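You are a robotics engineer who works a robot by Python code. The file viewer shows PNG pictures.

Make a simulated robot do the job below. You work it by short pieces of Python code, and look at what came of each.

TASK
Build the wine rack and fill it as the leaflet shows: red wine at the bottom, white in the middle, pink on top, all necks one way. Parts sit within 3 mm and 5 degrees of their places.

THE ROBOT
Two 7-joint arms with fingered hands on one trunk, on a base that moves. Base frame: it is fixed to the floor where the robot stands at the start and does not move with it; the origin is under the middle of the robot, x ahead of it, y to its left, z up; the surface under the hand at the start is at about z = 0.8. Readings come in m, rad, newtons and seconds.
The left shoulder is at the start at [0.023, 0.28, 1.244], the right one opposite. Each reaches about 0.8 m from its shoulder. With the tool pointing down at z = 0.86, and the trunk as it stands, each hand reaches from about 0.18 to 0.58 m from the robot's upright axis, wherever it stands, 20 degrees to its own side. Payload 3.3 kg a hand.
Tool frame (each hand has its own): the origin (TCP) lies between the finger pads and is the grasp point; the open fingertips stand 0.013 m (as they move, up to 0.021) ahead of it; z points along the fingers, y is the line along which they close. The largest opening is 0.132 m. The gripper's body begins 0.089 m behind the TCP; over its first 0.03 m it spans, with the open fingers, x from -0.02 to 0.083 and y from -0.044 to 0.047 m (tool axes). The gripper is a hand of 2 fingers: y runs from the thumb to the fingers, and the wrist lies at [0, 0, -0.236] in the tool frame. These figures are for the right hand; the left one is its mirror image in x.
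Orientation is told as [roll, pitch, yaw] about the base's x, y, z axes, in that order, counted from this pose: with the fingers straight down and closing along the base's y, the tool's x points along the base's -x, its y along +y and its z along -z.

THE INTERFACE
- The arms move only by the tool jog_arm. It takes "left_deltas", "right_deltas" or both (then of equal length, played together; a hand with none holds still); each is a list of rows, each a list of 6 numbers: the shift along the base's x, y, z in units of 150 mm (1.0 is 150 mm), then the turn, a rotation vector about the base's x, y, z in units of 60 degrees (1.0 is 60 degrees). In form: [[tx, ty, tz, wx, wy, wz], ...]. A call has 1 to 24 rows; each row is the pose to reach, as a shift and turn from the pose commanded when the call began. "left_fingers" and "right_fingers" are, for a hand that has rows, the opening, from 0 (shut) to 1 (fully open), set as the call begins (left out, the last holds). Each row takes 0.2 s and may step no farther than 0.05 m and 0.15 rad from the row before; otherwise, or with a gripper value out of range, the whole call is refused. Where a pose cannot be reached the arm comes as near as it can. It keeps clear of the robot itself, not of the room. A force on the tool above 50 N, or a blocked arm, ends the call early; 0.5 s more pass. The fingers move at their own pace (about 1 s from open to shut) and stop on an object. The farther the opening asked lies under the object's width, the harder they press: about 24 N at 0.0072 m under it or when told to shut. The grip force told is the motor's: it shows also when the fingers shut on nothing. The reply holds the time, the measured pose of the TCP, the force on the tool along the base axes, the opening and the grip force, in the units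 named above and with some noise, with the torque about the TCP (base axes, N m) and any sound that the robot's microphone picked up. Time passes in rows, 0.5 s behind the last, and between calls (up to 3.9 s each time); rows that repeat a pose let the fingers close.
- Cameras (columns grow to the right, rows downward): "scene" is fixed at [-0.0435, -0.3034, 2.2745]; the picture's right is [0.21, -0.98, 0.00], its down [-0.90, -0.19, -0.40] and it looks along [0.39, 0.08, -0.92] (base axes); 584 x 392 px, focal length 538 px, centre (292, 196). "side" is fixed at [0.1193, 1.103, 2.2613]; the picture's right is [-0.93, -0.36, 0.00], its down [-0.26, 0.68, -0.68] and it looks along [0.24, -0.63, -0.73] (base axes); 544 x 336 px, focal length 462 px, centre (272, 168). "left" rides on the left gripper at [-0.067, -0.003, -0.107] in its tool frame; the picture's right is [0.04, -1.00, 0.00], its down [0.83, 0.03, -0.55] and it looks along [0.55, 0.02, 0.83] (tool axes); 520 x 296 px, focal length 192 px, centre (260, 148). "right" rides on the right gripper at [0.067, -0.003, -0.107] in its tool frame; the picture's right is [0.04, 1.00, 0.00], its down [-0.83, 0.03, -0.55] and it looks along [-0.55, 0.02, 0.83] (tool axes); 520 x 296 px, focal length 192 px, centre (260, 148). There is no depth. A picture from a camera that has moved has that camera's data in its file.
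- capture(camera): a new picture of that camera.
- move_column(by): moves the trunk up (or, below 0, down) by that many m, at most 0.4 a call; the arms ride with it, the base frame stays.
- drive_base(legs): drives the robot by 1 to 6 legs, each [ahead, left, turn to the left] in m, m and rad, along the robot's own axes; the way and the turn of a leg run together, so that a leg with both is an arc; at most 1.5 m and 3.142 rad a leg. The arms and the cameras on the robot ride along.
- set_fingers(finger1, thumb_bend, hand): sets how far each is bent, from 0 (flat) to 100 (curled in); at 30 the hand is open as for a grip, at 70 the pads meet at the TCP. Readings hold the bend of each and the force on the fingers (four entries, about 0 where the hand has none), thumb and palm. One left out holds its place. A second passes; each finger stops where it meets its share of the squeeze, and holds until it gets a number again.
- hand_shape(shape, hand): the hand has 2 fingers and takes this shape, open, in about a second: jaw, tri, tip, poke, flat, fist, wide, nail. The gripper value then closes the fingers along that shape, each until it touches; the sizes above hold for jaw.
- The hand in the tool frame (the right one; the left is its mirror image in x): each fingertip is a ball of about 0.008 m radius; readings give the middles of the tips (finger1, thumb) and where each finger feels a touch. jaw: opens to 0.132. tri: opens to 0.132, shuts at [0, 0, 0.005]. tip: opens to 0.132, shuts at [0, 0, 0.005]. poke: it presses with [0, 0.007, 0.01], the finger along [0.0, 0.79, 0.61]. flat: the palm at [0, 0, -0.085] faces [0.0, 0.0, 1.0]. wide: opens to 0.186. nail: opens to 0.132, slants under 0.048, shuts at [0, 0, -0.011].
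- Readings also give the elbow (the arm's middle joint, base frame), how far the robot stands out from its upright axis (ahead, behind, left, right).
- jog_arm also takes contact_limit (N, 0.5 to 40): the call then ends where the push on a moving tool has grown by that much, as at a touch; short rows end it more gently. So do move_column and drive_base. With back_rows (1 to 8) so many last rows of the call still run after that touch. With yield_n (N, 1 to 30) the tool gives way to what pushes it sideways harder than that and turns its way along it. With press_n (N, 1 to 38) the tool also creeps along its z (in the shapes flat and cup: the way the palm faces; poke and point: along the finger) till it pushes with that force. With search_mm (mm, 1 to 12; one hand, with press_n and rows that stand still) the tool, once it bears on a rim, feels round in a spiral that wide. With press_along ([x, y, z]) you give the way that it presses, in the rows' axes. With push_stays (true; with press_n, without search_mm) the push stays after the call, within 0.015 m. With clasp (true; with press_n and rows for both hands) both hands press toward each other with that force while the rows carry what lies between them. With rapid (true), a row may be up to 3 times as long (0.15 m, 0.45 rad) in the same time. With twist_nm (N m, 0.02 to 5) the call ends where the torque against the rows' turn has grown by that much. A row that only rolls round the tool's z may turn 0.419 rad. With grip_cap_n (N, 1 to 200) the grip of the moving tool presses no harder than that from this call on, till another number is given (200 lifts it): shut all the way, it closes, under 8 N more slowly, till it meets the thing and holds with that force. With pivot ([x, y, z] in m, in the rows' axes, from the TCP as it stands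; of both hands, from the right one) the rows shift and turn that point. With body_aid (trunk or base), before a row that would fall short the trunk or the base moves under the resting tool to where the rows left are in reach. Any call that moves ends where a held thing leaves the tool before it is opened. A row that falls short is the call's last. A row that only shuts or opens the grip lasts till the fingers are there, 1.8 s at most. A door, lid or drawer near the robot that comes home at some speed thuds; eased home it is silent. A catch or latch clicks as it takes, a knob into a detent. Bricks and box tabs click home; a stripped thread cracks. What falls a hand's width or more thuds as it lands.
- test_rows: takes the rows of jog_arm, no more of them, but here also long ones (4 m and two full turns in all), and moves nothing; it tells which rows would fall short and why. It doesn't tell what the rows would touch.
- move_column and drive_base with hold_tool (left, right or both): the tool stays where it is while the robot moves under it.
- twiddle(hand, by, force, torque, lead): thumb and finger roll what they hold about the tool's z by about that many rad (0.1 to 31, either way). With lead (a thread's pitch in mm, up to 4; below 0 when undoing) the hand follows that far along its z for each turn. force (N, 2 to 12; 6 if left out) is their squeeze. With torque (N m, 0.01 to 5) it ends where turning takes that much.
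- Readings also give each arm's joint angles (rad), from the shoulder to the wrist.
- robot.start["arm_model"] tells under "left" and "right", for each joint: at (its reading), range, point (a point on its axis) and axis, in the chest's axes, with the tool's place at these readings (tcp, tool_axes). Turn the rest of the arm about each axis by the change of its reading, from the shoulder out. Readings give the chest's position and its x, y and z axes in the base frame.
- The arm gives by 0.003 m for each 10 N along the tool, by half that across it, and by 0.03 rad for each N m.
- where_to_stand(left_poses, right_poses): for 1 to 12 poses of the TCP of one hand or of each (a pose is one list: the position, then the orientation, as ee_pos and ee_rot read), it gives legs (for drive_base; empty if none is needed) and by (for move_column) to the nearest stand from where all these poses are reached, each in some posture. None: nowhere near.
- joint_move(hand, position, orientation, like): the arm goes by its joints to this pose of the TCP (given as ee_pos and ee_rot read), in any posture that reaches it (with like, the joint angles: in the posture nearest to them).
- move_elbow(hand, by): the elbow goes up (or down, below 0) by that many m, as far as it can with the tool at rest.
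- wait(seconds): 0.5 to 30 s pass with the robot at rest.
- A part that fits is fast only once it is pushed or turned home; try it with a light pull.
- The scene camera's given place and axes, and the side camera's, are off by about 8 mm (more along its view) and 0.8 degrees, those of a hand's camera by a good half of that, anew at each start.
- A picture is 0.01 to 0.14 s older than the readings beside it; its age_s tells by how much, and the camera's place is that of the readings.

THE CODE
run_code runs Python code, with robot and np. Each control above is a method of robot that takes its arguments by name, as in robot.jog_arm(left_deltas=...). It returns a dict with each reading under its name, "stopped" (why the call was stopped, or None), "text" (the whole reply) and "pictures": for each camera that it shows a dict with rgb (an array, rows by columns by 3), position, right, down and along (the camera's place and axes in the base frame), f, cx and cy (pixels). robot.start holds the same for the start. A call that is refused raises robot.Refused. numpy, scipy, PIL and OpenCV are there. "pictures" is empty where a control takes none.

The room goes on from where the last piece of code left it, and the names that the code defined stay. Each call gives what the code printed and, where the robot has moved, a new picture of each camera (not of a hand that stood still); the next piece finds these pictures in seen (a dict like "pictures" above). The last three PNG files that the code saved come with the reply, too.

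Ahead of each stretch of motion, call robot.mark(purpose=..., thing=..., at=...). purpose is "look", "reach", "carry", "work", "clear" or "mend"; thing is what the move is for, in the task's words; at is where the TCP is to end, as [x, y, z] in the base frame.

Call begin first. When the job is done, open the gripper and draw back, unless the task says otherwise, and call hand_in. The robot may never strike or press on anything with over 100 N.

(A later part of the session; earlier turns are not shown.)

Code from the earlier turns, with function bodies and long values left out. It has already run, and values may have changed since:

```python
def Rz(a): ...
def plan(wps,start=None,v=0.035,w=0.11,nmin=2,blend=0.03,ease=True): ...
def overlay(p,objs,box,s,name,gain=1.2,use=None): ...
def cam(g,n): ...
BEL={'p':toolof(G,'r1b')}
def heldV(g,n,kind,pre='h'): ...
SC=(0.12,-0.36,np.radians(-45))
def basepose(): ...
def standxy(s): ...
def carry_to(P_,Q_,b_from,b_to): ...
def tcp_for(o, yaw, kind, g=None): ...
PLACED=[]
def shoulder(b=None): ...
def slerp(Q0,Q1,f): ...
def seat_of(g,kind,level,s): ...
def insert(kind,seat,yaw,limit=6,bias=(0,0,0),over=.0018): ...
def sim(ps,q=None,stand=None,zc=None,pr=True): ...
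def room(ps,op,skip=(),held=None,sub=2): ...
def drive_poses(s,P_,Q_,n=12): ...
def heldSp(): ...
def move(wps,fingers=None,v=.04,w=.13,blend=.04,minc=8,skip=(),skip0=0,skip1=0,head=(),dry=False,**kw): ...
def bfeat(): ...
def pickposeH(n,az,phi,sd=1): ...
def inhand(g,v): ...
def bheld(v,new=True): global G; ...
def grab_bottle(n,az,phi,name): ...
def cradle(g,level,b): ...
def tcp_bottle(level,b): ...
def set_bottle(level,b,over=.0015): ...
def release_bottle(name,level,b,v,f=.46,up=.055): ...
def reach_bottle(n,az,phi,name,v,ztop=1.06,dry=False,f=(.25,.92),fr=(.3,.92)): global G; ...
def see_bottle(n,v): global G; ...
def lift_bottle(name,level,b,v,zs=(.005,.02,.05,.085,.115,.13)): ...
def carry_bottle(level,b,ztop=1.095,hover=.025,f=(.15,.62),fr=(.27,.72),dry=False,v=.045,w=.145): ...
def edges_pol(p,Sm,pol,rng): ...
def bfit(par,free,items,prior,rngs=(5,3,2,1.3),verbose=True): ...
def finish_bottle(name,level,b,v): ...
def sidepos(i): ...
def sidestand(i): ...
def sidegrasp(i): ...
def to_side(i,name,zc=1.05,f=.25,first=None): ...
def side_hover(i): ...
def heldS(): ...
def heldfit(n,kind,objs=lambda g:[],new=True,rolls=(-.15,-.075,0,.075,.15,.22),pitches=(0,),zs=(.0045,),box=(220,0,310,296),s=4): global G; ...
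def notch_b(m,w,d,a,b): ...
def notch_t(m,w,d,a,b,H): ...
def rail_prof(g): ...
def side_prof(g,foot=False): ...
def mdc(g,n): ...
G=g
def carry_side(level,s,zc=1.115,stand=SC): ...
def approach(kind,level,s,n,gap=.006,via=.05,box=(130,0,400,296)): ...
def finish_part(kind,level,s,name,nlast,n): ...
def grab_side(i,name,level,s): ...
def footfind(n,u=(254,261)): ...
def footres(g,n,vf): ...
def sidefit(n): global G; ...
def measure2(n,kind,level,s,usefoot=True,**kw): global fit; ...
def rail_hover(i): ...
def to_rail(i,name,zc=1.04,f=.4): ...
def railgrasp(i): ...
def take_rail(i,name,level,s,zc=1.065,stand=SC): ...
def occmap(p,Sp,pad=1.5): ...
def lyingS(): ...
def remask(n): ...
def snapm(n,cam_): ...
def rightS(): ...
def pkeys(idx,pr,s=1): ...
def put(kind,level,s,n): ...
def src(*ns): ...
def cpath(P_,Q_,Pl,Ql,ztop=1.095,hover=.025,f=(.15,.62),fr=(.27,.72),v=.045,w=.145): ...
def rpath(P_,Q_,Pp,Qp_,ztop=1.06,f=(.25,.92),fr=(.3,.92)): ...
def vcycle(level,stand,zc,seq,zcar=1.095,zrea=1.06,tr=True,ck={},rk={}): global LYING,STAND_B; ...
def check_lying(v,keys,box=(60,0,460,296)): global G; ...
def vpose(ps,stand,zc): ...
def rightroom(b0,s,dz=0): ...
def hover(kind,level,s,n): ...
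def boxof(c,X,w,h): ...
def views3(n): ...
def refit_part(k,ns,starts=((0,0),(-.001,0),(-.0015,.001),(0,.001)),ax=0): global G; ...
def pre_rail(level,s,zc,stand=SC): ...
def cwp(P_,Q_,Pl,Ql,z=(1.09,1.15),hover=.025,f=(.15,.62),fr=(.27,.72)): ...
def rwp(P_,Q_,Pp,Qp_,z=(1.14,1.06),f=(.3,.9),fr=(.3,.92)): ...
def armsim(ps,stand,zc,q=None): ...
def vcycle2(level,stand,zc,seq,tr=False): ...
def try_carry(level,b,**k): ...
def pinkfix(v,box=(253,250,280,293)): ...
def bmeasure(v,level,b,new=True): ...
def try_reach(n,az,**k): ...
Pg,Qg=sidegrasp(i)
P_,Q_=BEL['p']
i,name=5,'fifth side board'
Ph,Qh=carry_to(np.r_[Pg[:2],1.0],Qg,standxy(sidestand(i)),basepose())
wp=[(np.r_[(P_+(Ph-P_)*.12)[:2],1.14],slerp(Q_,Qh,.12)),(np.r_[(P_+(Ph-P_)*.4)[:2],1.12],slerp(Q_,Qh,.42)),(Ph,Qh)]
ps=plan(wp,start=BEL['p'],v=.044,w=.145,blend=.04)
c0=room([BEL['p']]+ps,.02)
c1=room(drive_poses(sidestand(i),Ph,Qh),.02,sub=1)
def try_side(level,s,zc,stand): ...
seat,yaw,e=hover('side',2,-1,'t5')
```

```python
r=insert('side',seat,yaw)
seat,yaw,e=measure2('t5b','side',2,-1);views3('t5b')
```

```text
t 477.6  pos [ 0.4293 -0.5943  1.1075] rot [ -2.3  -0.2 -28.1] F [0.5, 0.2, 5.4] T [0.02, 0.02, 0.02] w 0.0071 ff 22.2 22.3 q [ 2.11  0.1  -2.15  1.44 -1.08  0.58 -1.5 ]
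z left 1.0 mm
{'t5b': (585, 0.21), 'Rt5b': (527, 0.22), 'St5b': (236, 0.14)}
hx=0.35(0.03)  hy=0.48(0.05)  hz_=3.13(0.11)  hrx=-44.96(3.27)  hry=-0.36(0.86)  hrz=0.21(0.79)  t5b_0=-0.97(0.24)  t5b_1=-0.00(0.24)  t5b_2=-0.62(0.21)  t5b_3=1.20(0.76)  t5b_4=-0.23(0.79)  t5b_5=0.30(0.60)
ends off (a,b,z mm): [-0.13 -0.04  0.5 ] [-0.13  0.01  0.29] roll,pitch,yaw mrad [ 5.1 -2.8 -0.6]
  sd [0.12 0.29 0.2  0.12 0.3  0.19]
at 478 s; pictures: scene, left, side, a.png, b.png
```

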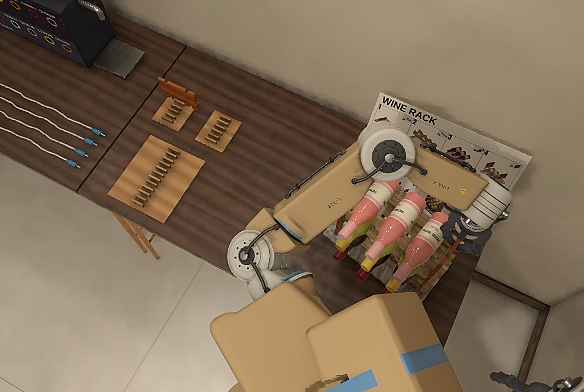

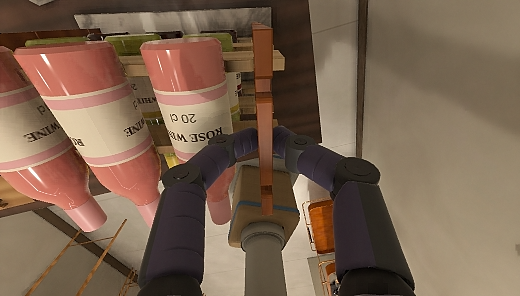

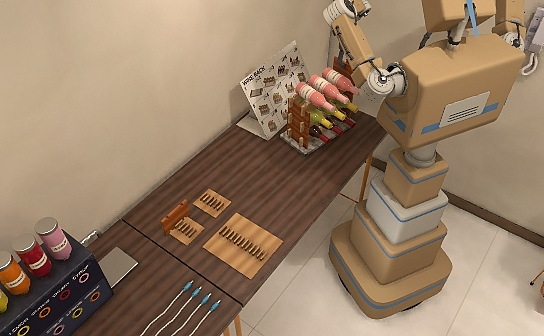

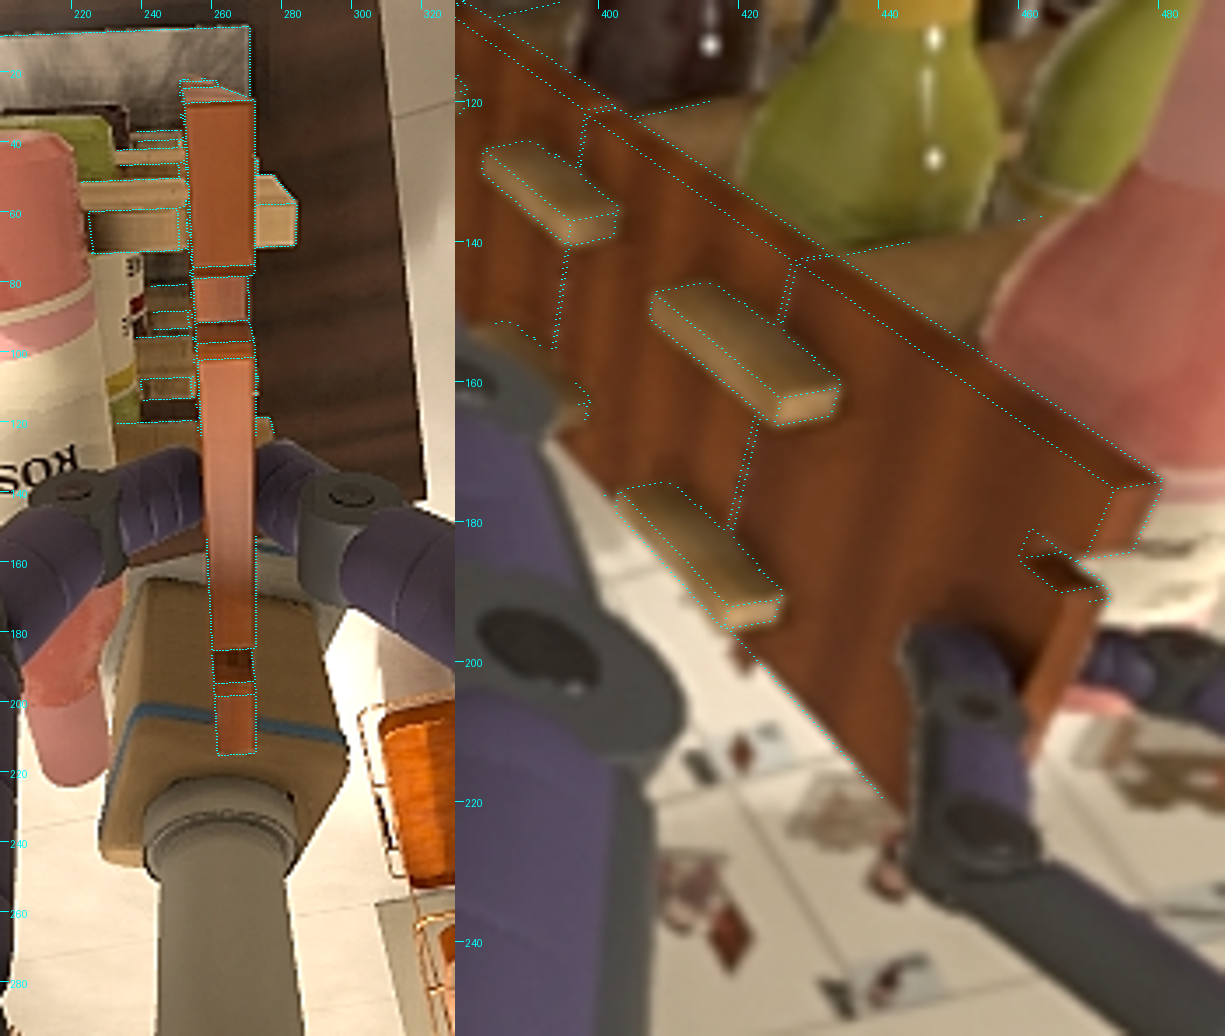

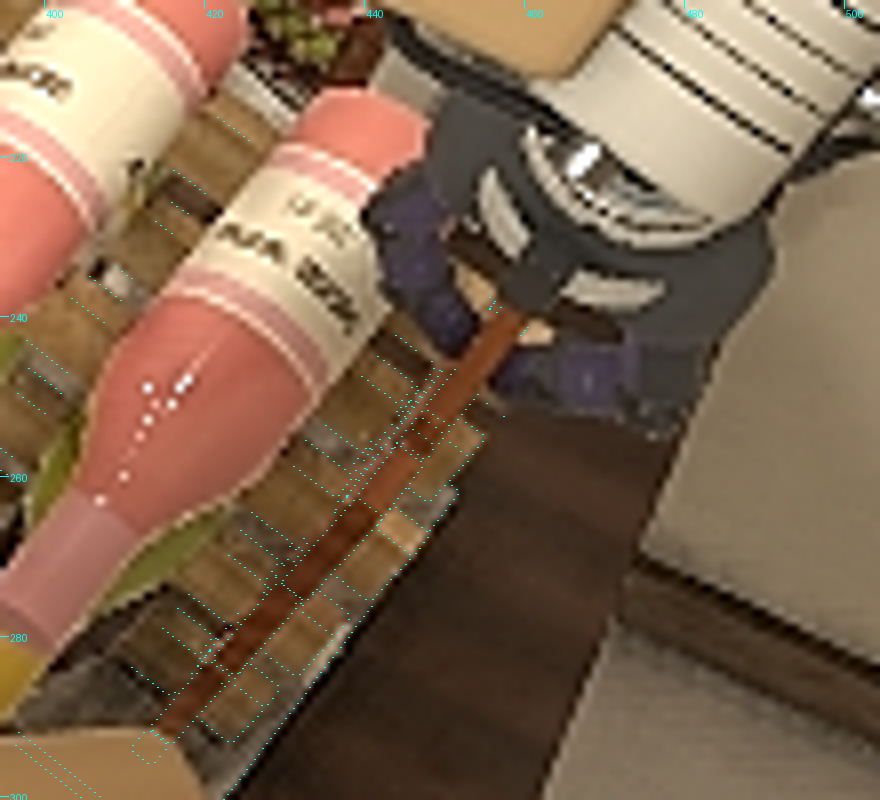

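```python
finish_part('side',2,-1,name,'t5b','t5c')
k=len(PLACED)-1
res_,md=refit_part(k,['t5c','St5c','Rt5c'],starts=((0,0),(-.001,0)))
i,name=2,'sixth side board';Pg,Qg=sidegrasp(i);Ph,Qh=carry_to(np.r_[Pg[:2],1.06],Qg,standxy(sidestand(i)),basepose());P_,Q_=BEL['p'];print(P_,Ph)
wp=[(np.r_[(P_+(Ph-P_)*.2)[:2],1.165],slerp(Q_,Qh,.22)),(np.r_[(P_+(Ph-P_)*.62)[:2],1.15],slerp(Q_,Qh,.62)),(Ph,Qh)]
ps=move(wp,fingers=.125,v=.044,w=.145,dry=True);o=sim(ps)
print(room(drive_poses(sidestand(i),Ph,Qh),.02,sub=1),rightroom(None,sidestand(i)))
```

```text
t 480.9  pos [ 0.4311 -0.5952  1.1498] rot [ -2.3  -0.2 -28.1] F [-0.4, 0.0, -0.2] T [0.04, 0.01, -0.01] w 0.0174 ff 0.0 0.0 q [ 2.2   0.08 -2.14  1.39 -1.13  0.69 -1.55]
{'t5c': (594, 0.24), 'St5c': (265, 0.15), 'Rt5c': (572, 0.23)}
('rail', 2, 1) off mm [-0.25 -0.82  0.2 ] turn mrad [-5.1  0.1 -1.5]
('rail', 2, -1) off mm [-0.51 -1.3   0.18] turn mrad [-7.2 -0.1  0.2]
('side', 2, -1) off mm [-1.03 -1.24  0.36] turn mrad [ 5.3 -0.5  6.8]
{'t5c': (579, 0.22), 'St5c': (259, 0.15), 'Rt5c': (562, 0.2)}
p10_0=0.23(0.16)  p10_1=-0.05(0.29)  p10_2=0.50(0.17)  p10_3=5.74(3.51)  p10_4=-3.41(1.72)  p10_5=-0.43(1.14)
{'t5c': (591, 0.23), 'St5c': (256, 0.14), 'Rt5c': (574, 0.22)}
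p10_0=-0.00(0.17)  p10_1=-0.08(0.27)  p10_2=0.28(0.18)  p10_3=5.23(3.30)  p10_4=-1.43(1.76)  p10_5=-0.17(1.08)
[ 0.4299 -0.5955  1.1502] [ 0.6871 -0.2855  1.06  ]
rows 14 room [25 29 47 64 60 60 53 51 51 53 49 55 74 85]
every row is in reach
left fingertips at the last pose, as now bent (base frame): [[0.671, -0.281, 1.052], [0.704, -0.29, 1.056]]
[[ 2.18   0.123 -2.119  1.389 -1.177  0.666 -1.528  0.     0.289  1.     1.479]
 [ 2.219  0.31  -2.102  1.53  -1.232  0.595 -1.315  0.     0.234  1.     1.484]
 [ 2.249  0.494 -2.134  1.636 -1.266  0.523 -1.132  0.     0.2    1.     1.48 ]
 [ 2.282  0.659 -2.192  1.677 -1.303  0.461 -0.995  0.     0.163  1.     1.471]
 [ 2.286  0.807 -2.252  1.66  -1.331  0.382 -0.885  0.     0.135  1.     1.453]
 [ 2.201  0.952 -2.25   1.585 -1.344  0.261 -0.796  0.     0.122  1.     1.42 ]
 [ 2.082  1.05  -2.199  1.448 -1.341  0.177 -0.75   0.     0.125  1.     1.39 ]]
[132 171 206 242 242 242 221 191 168 155 153 153] 181.27826253255606
at 481 s; pictures: scene, left, side, b.png
```

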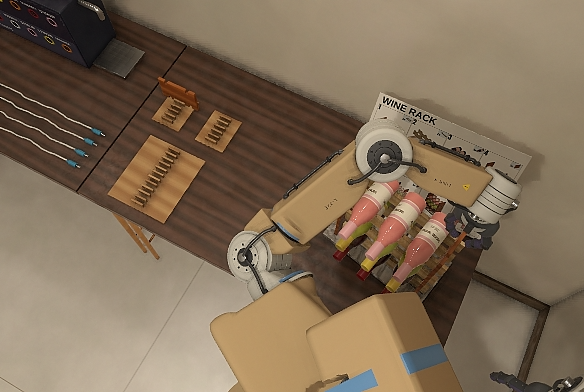

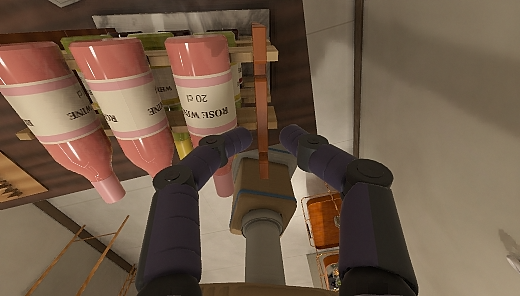

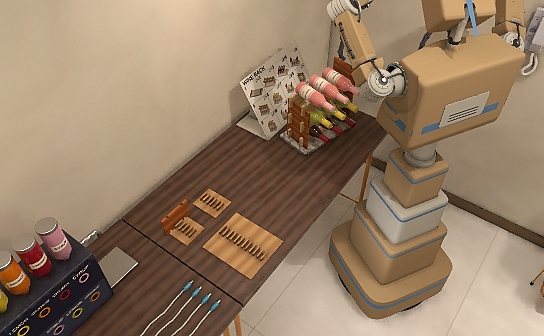

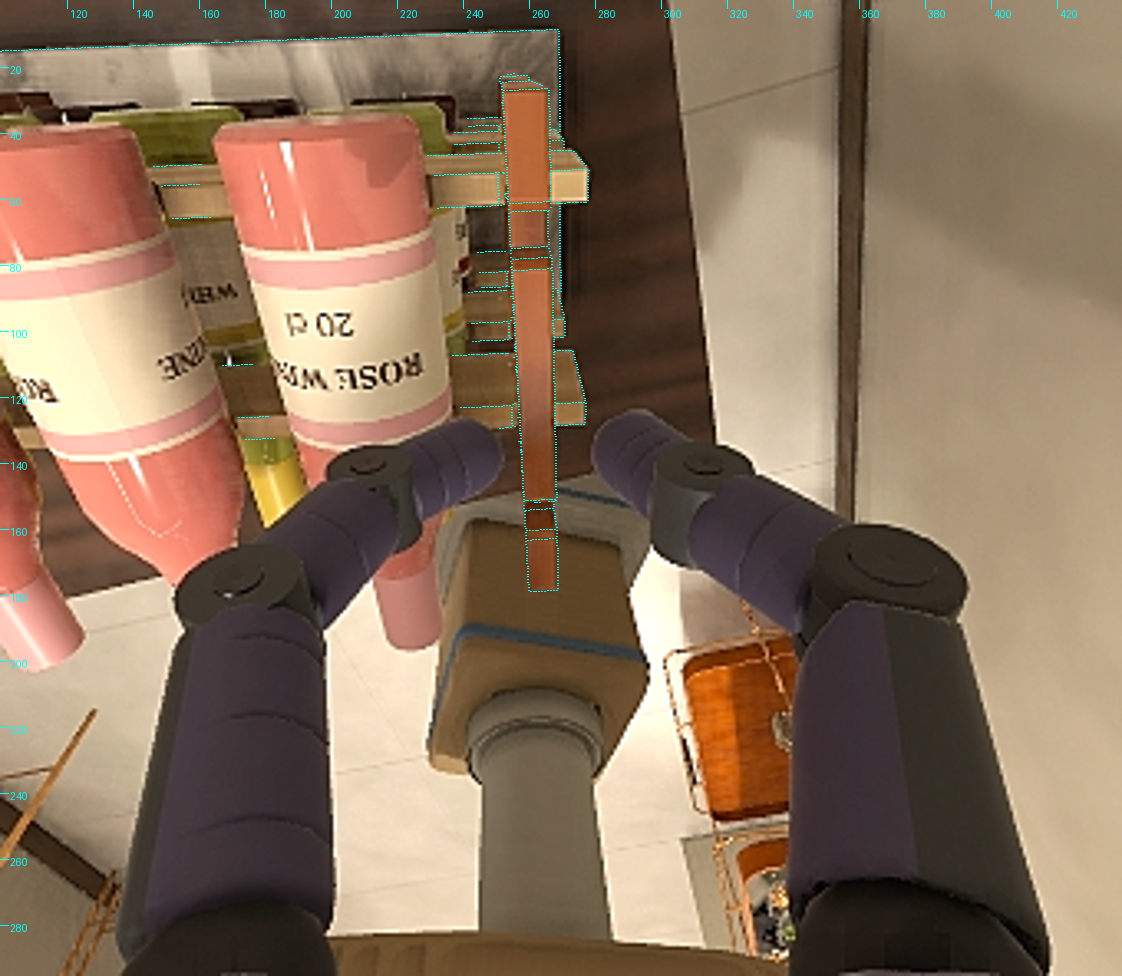

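```python
to_side(i,name,zc=1.06,first=wp)
```

```text
rows 14 room [25 29 47 64 60 60 53 51 51 53 49 55 74 85]
t 484.7  pos [ 0.6868 -0.2854  1.0599] rot [-6.7 -0.2 74.1] F [-0.6, 0.4, 0.3] T [-0.03, 0.03, -0.02] w 0.0154 ff 0.0 0.0 q [ 2.16  1.04 -2.35  1.47 -1.26  0.21 -0.69]
drive room 133 181
t 488.8  pos [0.8414 0.238  1.0583] rot [-6.6 -0.2 74.3] F [-0.4, 0.1, 1.1] T [0.0, 0.0, -0.04] w 0.0154 ff 0.0 0.0 q [ 2.16  1.04 -2.35  1.47 -1.26  0.21 -0.69]
base off [-0.0023 -0.0014  0.0034]
rows 6 room [136 106  76  47  25  15]
t 490.5  pos [0.8433 0.2378 0.9196] rot [-6.9 -0.3 74.4] F [0.9, -0.3, 0.2] T [0.0, 0.01, 0.02] w 0.0154 ff 0.0 0.0 q [ 1.64  1.02 -2.19  1.32 -0.95  0.07 -0.72]
{'s2a': (318, 0.19)}
s2a_0=-1.08(0.16)  s2a_1=-0.49(0.47)  s2a_2=0.42(0.20)  s2a_3=-0.40(2.66)  s2a_4=1.76(0.92)  s2a_5=1.76(0.87)
off [-0.0023 -0.0001  0.034 ] [-7.1124 -0.1279 74.4286]
at 490 s; pictures: scene, right, left, side, a.png
```

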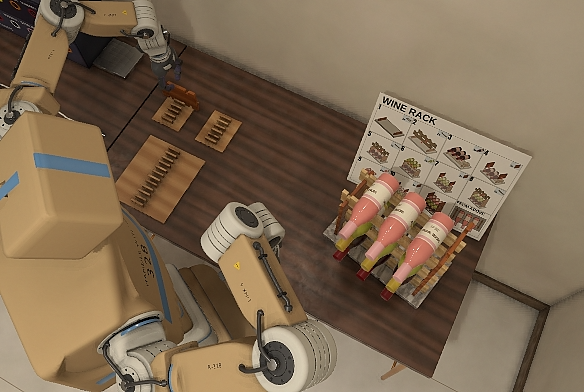

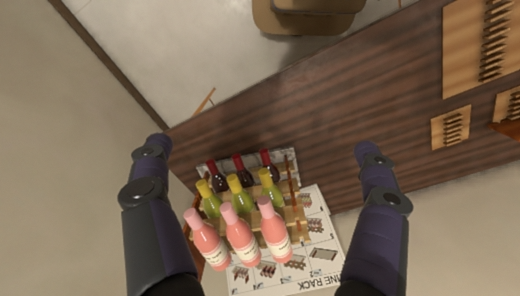

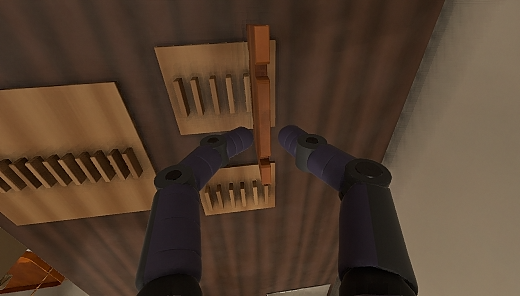

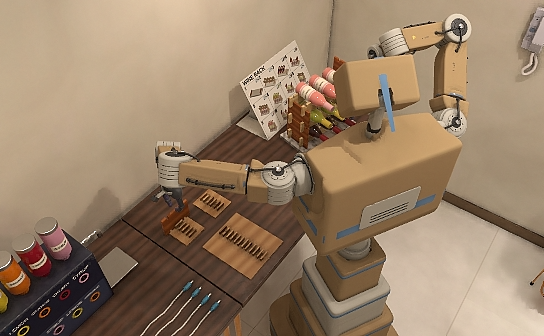

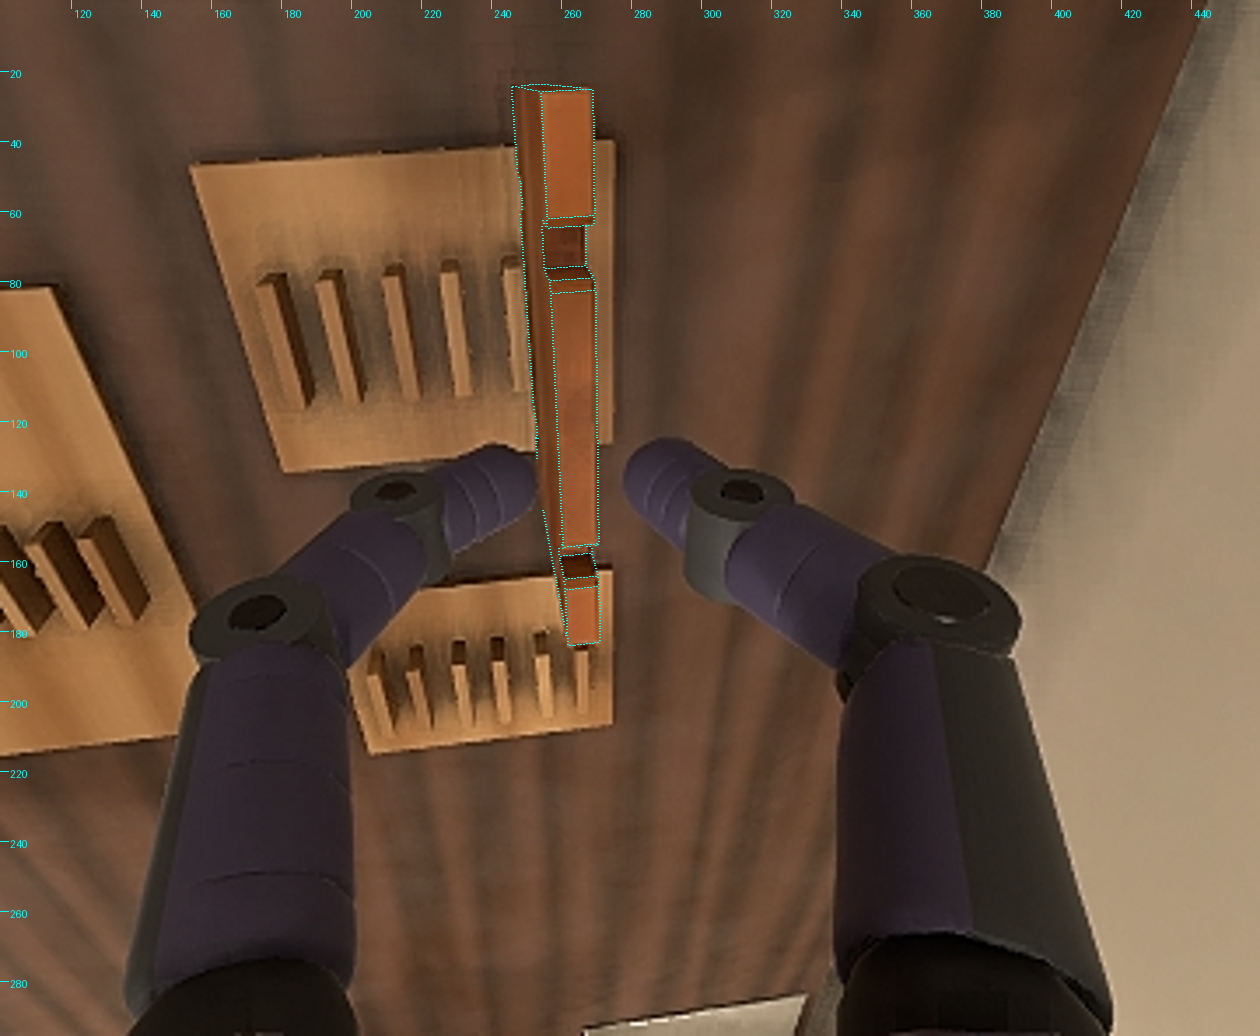

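```python
grab_side(i,name,2,1);sidefit('s2b')
overlay(cam(G,'s2b'),[heldV(G,'s2b','side')],(243,16,279,130),9,'b.png',1.8)
SL2=(.125,-.18,np.radians(-45))
try_side(2,1,1.19,SL2)
```

```text
t 492.3  pos [0.8459 0.2383 0.8854] rot [-6.9 -0.2 74.9] F [0.5, -0.2, -0.4] T [0.03, 0.0, 0.01] w 0.0154 ff 0.1 0.0 q [ 1.53  0.97 -2.18  1.22 -0.86  0.09 -0.73]
t 493.4  pos [0.8459 0.2386 0.8853] rot [-6.8 -0.2 74.8] F [0.0, 0.1, -0.5] T [0.02, 0.03, 0.01] w 0.005 ff 21.5 21.0 q [ 1.53  0.97 -2.18  1.22 -0.86  0.09 -0.73]
[[-0.0002, 0.0053, 0.0053], [-0.0002, -0.0041, 0.0041]]
t 495.2  pos [0.8462 0.2384 0.9912] rot [-6.5  0.3 74.9] F [0.1, -0.4, -1.5] T [0.0, 0.03, -0.01] w 0.0052 ff 22.4 22.4 q [ 1.83  1.08 -2.13  1.38 -1.18  0.09 -0.74]
61.2 [  0.7   0.7   4.2 -19.1  14.1   3.6]
56.1 [  0.6   1.    4.  -52.   13.3   3.1]
53.0 [  0.7   0.9   4.2 -38.4  13.8   3.2]
{'s2b': (272, 0.24)}
foot 25.399999999999952
hx=0.40(0.04)  hy=0.59(0.05)  hz_=3.54(0.10)  hrx=-6.65(4.89)  hry=4.62(0.96)  hrz=3.34(0.66)
rows 15 room [115 134 160 185 207 223 233 243 253 262 272 282 292 300 306]
every row is in reach
left fingertips at the last pose, as now bent (base frame): [[0.677, 0.008, 1.185], [0.669, -0.009, 1.186]]
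[[ 1.775  1.073 -1.984  1.399 -1.272  0.048 -0.795  0.     0.194  1.     1.347]
 [ 1.997  0.968 -2.12   1.544 -1.317  0.157 -0.831  0.     0.149  1.     1.388]
 [ 2.144  0.828 -2.194  1.602 -1.319  0.294 -0.923  0.     0.147  1.     1.427]
 [ 2.186  0.719 -2.2    1.598 -1.31   0.383 -1.096  0.     0.156  1.     1.447]
 [ 2.214  0.604 -2.202  1.564 -1.3    0.473 -1.291  0.     0.166  1.     1.464]
 [ 2.24   0.476 -2.211  1.5   -1.288  0.575 -1.505  0.     0.178  1.     1.479]
 [ 2.265  0.334 -2.236  1.404 -1.277  0.69  -1.74   0.     0.189  1.     1.493]
 [ 2.278  0.249 -2.261  1.336 -1.271  0.763 -1.879  0.     0.195  1.     1.499]]
[307 289 259 229 200 171 143 116  91  71  60  46] 186.6098223422536
at 495 s; pictures: scene, left, side, a.png, b.png
```

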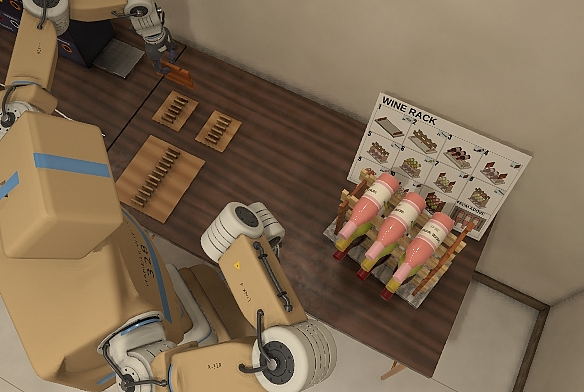

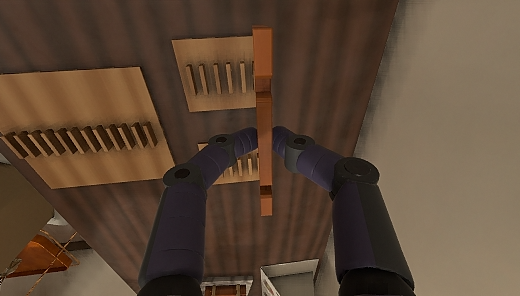

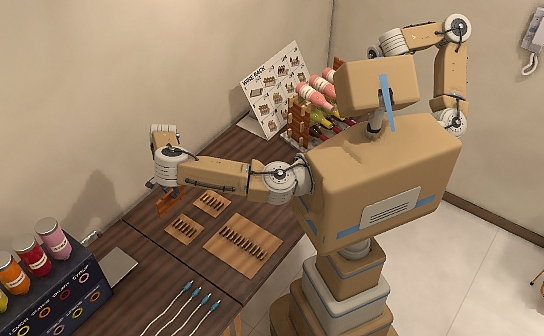

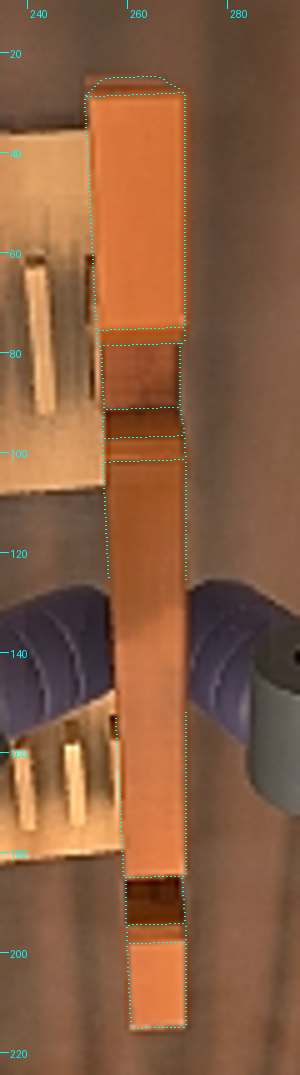

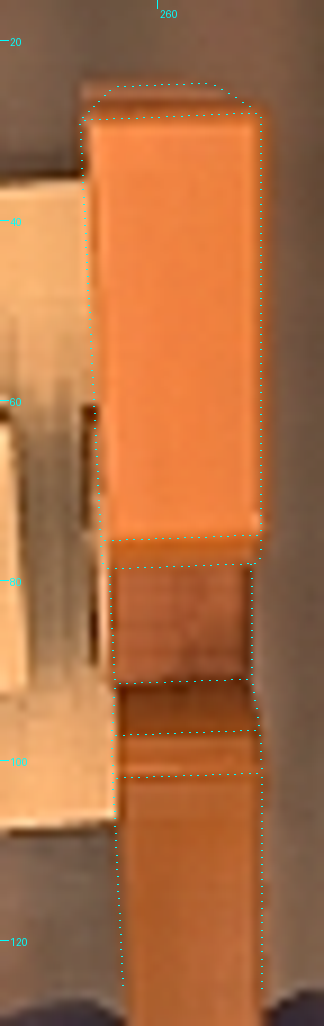

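```python
G.update(hx=.0003,hy=.0007,hz_=.0035,hrx=-.03,hry=.004,hrz=.003)
carry_side(2,1,zc=1.19,stand=SL2)
seat,yaw,e=hover('side',2,1,'t6')
```

```text
rows 15 room [115 134 160 185 208 223 234 243 253 262 272 282 292 300 306]
t 498.8  pos [ 0.6725 -0.0018  1.1925] rot [ -1.8  -0.2 -27.3] F [-0.7, 0.4, -0.7] T [-0.04, -0.06, 0.04] w 0.0052 ff 22.1 22.2 q [ 2.26  0.3  -2.18  1.35 -1.33  0.72 -1.89]
drive room 47 186
t 501.2  pos [ 0.5605 -0.3575  1.1916] rot [ -1.9  -0.3 -27.6] F [0.3, -0.4, 0.2] T [0.0, 0.0, 0.01] w 0.0052 ff 21.8 21.7 q [ 2.26  0.3  -2.18  1.35 -1.33  0.72 -1.89]
base off [ 0.0027 -0.0011  0.0024]
rows 4 room [40 28 14  7]
t 503.0  pos [ 0.5588 -0.3592  1.1368] rot [ -1.7  -0.1 -27.7] F [0.2, -0.9, -0.3] T [-0.01, 0.02, -0.01] w 0.0052 ff 21.8 21.8 q [ 2.15  0.36 -2.15  1.45 -1.24  0.57 -1.8 ]
{'t6a': (638, 0.2), 'Rt6a': (425, 0.19), 'St6a': (456, 0.15)}
hx=0.28(0.03)  hy=0.85(0.04)  hz_=3.24(0.09)  hrx=-21.87(2.64)  hry=3.49(0.94)  hrz=5.74(0.63)  t6a_0=0.54(0.24)  t6a_1=0.56(0.27)  t6a_2=-0.19(0.25)  t6a_3=-2.92(0.78)  t6a_4=0.84(0.68)  t6a_5=-0.42(0.52)
ends off (a,b,z mm): [ 1.17 -0.76 30.45] [ 1.17 -1.11 30.66] roll,pitch,yaw mrad [-8.9  2.8  4.5]
  sd [0.14 0.25 0.28 0.14 0.25 0.28]
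at 503 s; pictures: scene, right, left, side, a.png, b.png
```

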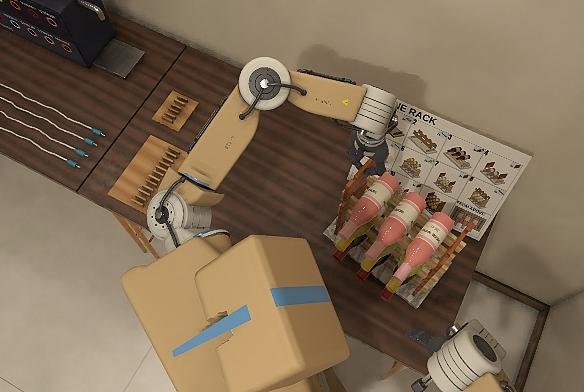

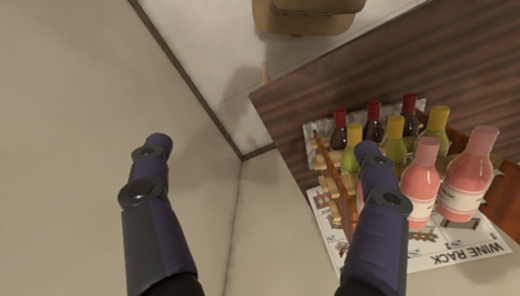

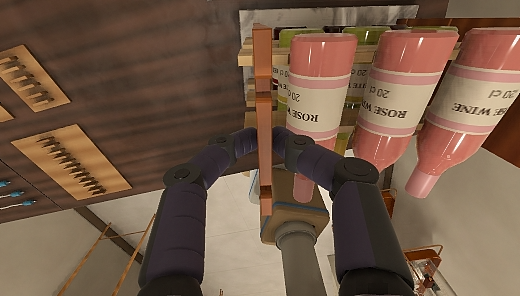

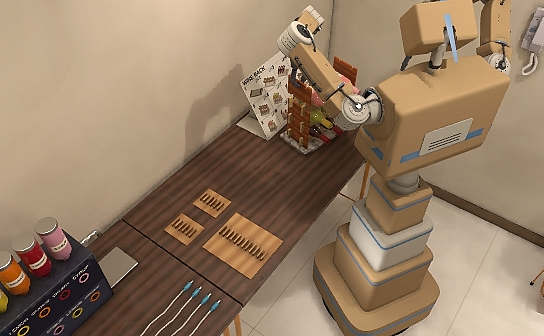

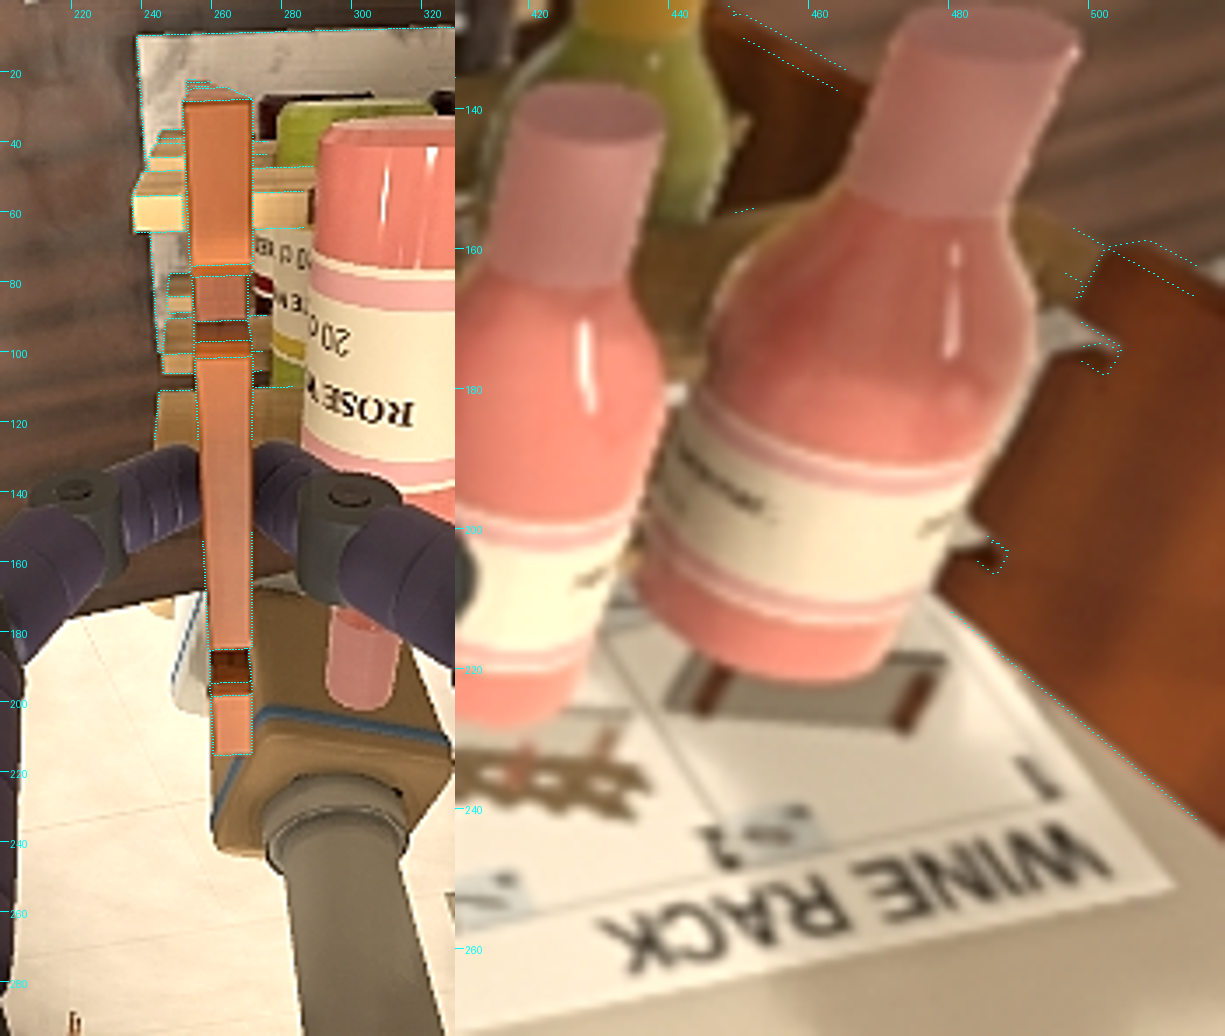

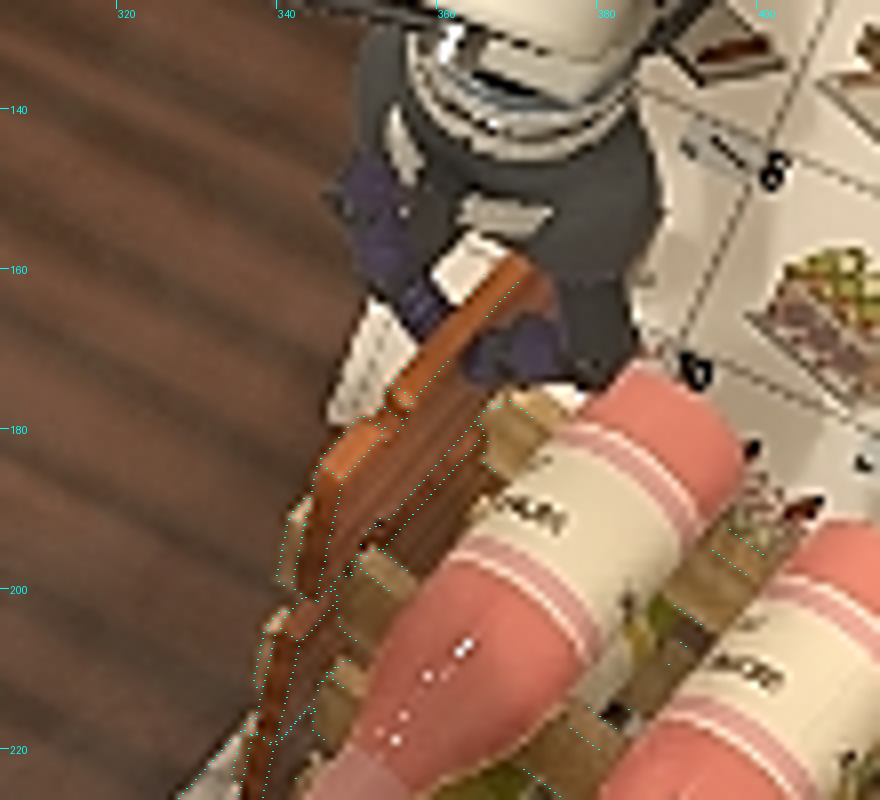

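```python
r=insert('side',seat,yaw)
seat,yaw,e=measure2('t6b','side',2,1);views3('t6b')
```

```text
t 506.1 STOP pos [ 0.5579 -0.3589  1.1064] rot [ -1.   -0.3 -28. ] F [0.6, -0.7, 1.7] T [-0.02, -0.02, 0.0] w 0.0053 ff 22.9 22.6 q [ 2.1   0.36 -2.18  1.49 -1.18  0.51 -1.76]
  >> stopped in row 12 (left hand): the force on the tool changed by as much as was asked; the commanded pose now lies on the row's line, as far along as the tool got
z left 0.1 mm
{'t6b': (601, 0.19), 'Rt6b': (416, 0.2), 'St6b': (445, 0.16)}
hx=0.34(0.03)  hy=0.54(0.05)  hz_=3.17(0.09)  hrx=-17.30(4.03)  hry=2.90(0.83)  hrz=5.80(0.65)  t6b_0=-1.80(0.23)  t6b_1=-0.26(0.25)  t6b_2=-0.61(0.30)  t6b_3=-0.64(0.81)  t6b_4=1.48(0.71)  t6b_5=-0.17(0.54)
ends off (a,b,z mm): [-0.58 -1.01  0.38] [-0.58 -0.78  0.51] roll,pitch,yaw mrad [-0.7  1.7 -3. ]
  sd [0.15 0.35 0.31 0.15 0.37 0.32]
at 506 s; pictures: scene, left, side, a.png, b.png
```

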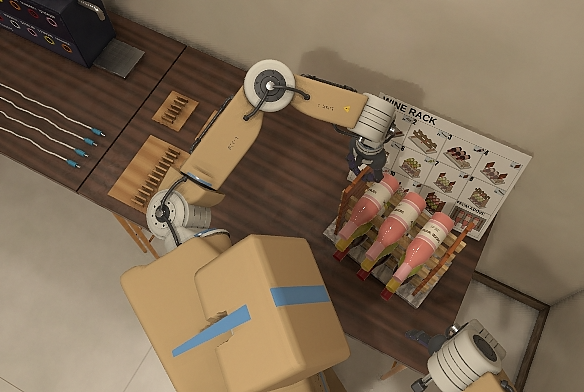

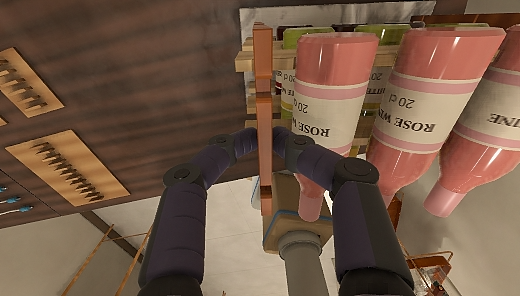

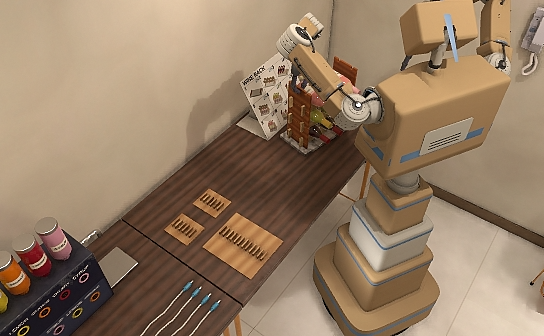

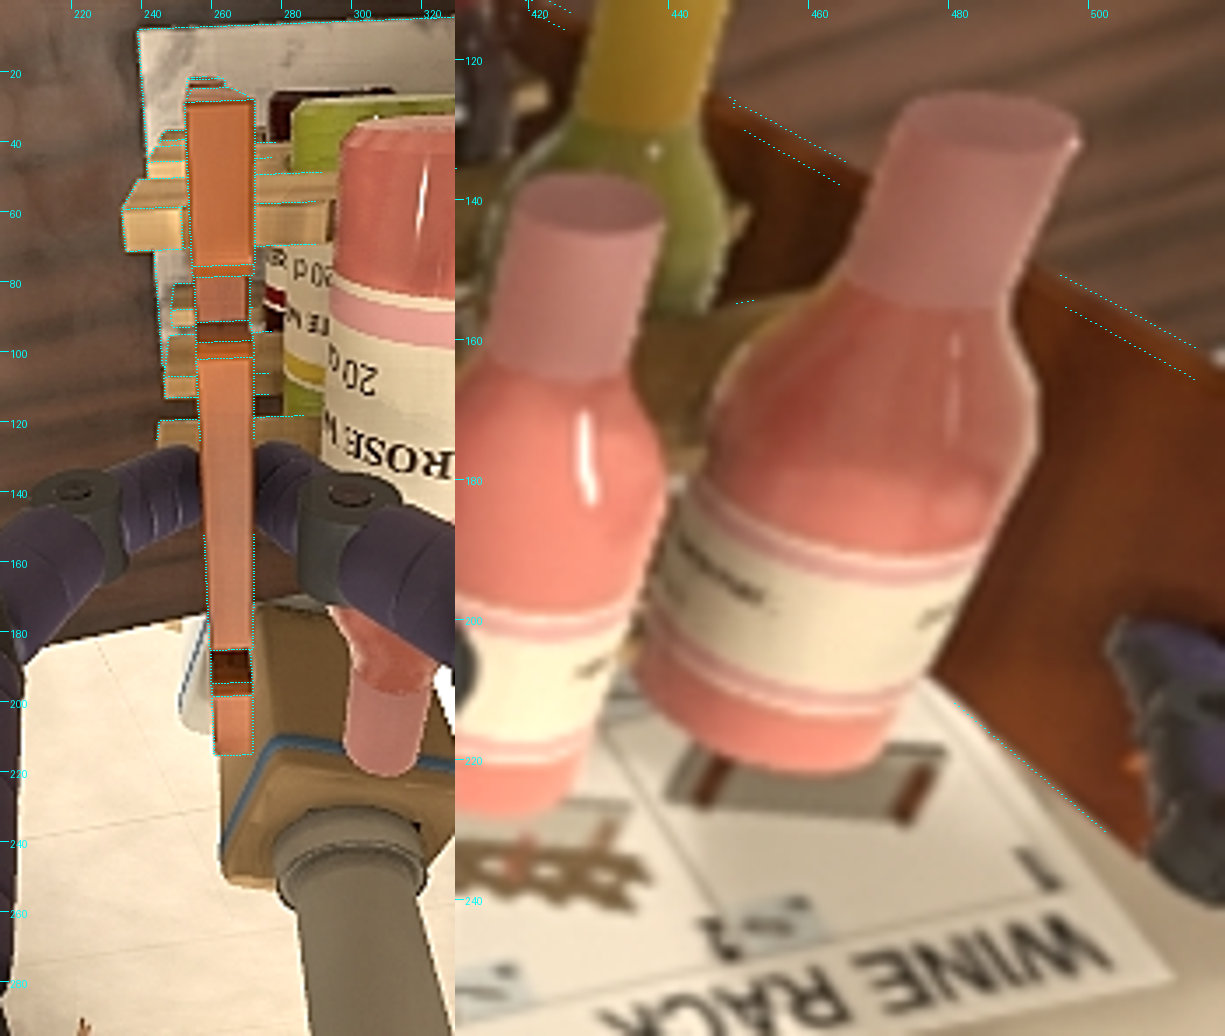

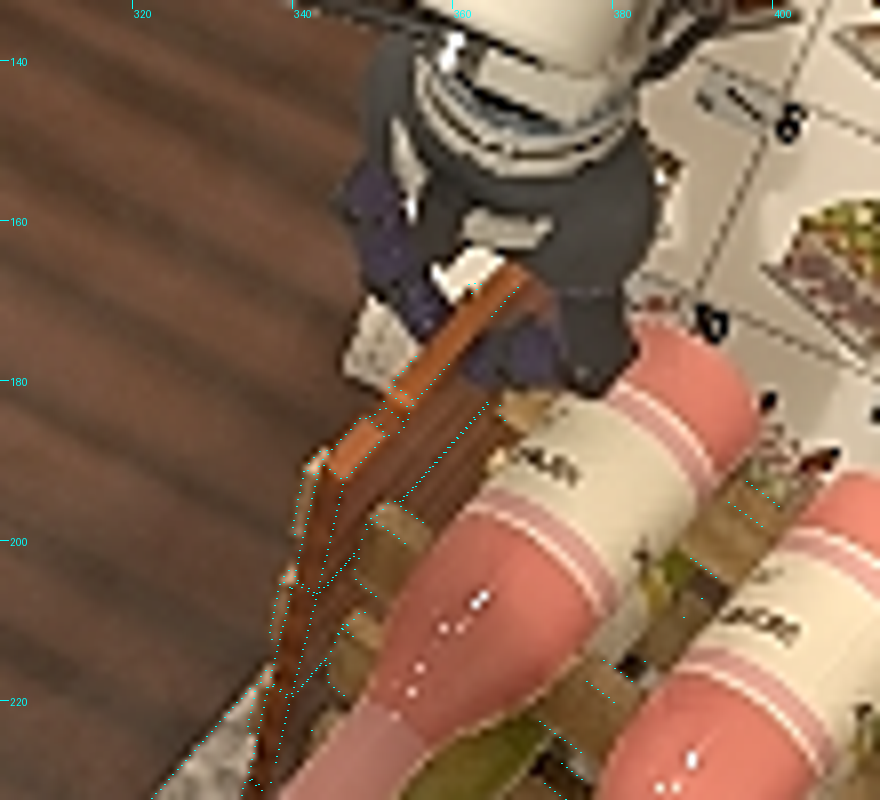

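```python
finish_part('side',2,1,name,'t6b','t6c')
k=len(PLACED)-1
res_,md=refit_part(k,['t6c','St6c','Rt6c'],starts=((0,0),(-.001,0),(.001,0)))
P_,Q_=BEL['p'];sh=shoulder();print(P_,sh)
Pe=np.r_[sh[:2]+.40*np.array([np.cos(np.radians(-12)),np.sin(np.radians(-12))]),1.13];print(Pe)
wp=[(P_+(Pe-P_)*[.2,.2,0]+[0,0,.018],Q_),(Pe,Rz(.35)@Q_)]
ps=move(wp,fingers=1.0,v=.04,w=.1,dry=True);o=sim(ps)
```

```text
t 508.6  pos [ 0.557  -0.3577  1.1501] rot [ -1.   -0.3 -28. ] F [0.2, -0.3, -0.2] T [0.01, 0.0, 0.01] w 0.0203 ff 0.0 0.0 q [ 2.19  0.34 -2.17  1.44 -1.25  0.61 -1.81]
{'t6c': (612, 0.2), 'St6c': (459, 0.14), 'Rt6c': (434, 0.22)}
('rail', 2, -1) off mm [-0.47 -1.31  0.05] turn mrad [-7.3  0.4 -0.5]
('side', 2, -1) off mm [-0.19 -0.98  0.27] turn mrad [2.9 0.2 9.1]
('side', 2, 1) off mm [-0.81 -2.44  0.13] turn mrad [-16.9  -1.4   2.8]
{'t6c': (610, 0.2), 'St6c': (443, 0.13), 'Rt6c': (426, 0.22)}
p11_0=0.55(0.16)  p11_1=-0.92(0.33)  p11_2=0.02(0.20)  p11_3=-20.64(3.93)  p11_4=-1.52(1.84)  p11_5=-0.16(0.96)
{'t6c': (611, 0.21), 'St6c': (444, 0.13), 'Rt6c': (427, 0.22)}
p11_0=0.52(0.14)  p11_1=-1.02(0.32)  p11_2=0.00(0.20)  p11_3=-21.65(3.82)  p11_4=-1.28(1.64)  p11_5=-0.41(0.97)
{'t6c': (609, 0.2), 'St6c': (445, 0.13), 'Rt6c': (423, 0.21)}
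p11_0=0.60(0.16)  p11_1=-0.90(0.32)  p11_2=0.10(0.19)  p11_3=-19.82(3.86)  p11_4=-1.67(1.84)  p11_5=-0.64(0.97)
[ 0.5571 -0.3579  1.1502] [ 0.2911 -0.0261  1.3268]
[ 0.6824 -0.1092  1.13  ]
rows 9 room [ 55  40  36  42  66  99 135 167 188]
every row is in reach
left fingertips at the last pose, as now bent (base frame): [[0.685, -0.092, 1.125], [0.68, -0.127, 1.127]]
[[ 2.207  0.369 -2.197  1.453 -1.261  0.626 -1.846  0.     0.205  1.     1.479]
 [ 2.289  0.565 -2.253  1.573 -1.303  0.591 -1.905  0.     0.163  1.     1.483]
 [ 2.335  0.759 -2.321  1.63  -1.349  0.518 -1.947  0.     0.117  1.     1.469]
 [ 2.39   0.923 -2.414  1.594 -1.402  0.459 -2.046  0.     0.064  1.     1.452]
 [ 2.417  0.998 -2.466  1.534 -1.432  0.43  -2.122  0.     0.034  1.     1.442]]
at 509 s; pictures: scene, left, side, b.png
```

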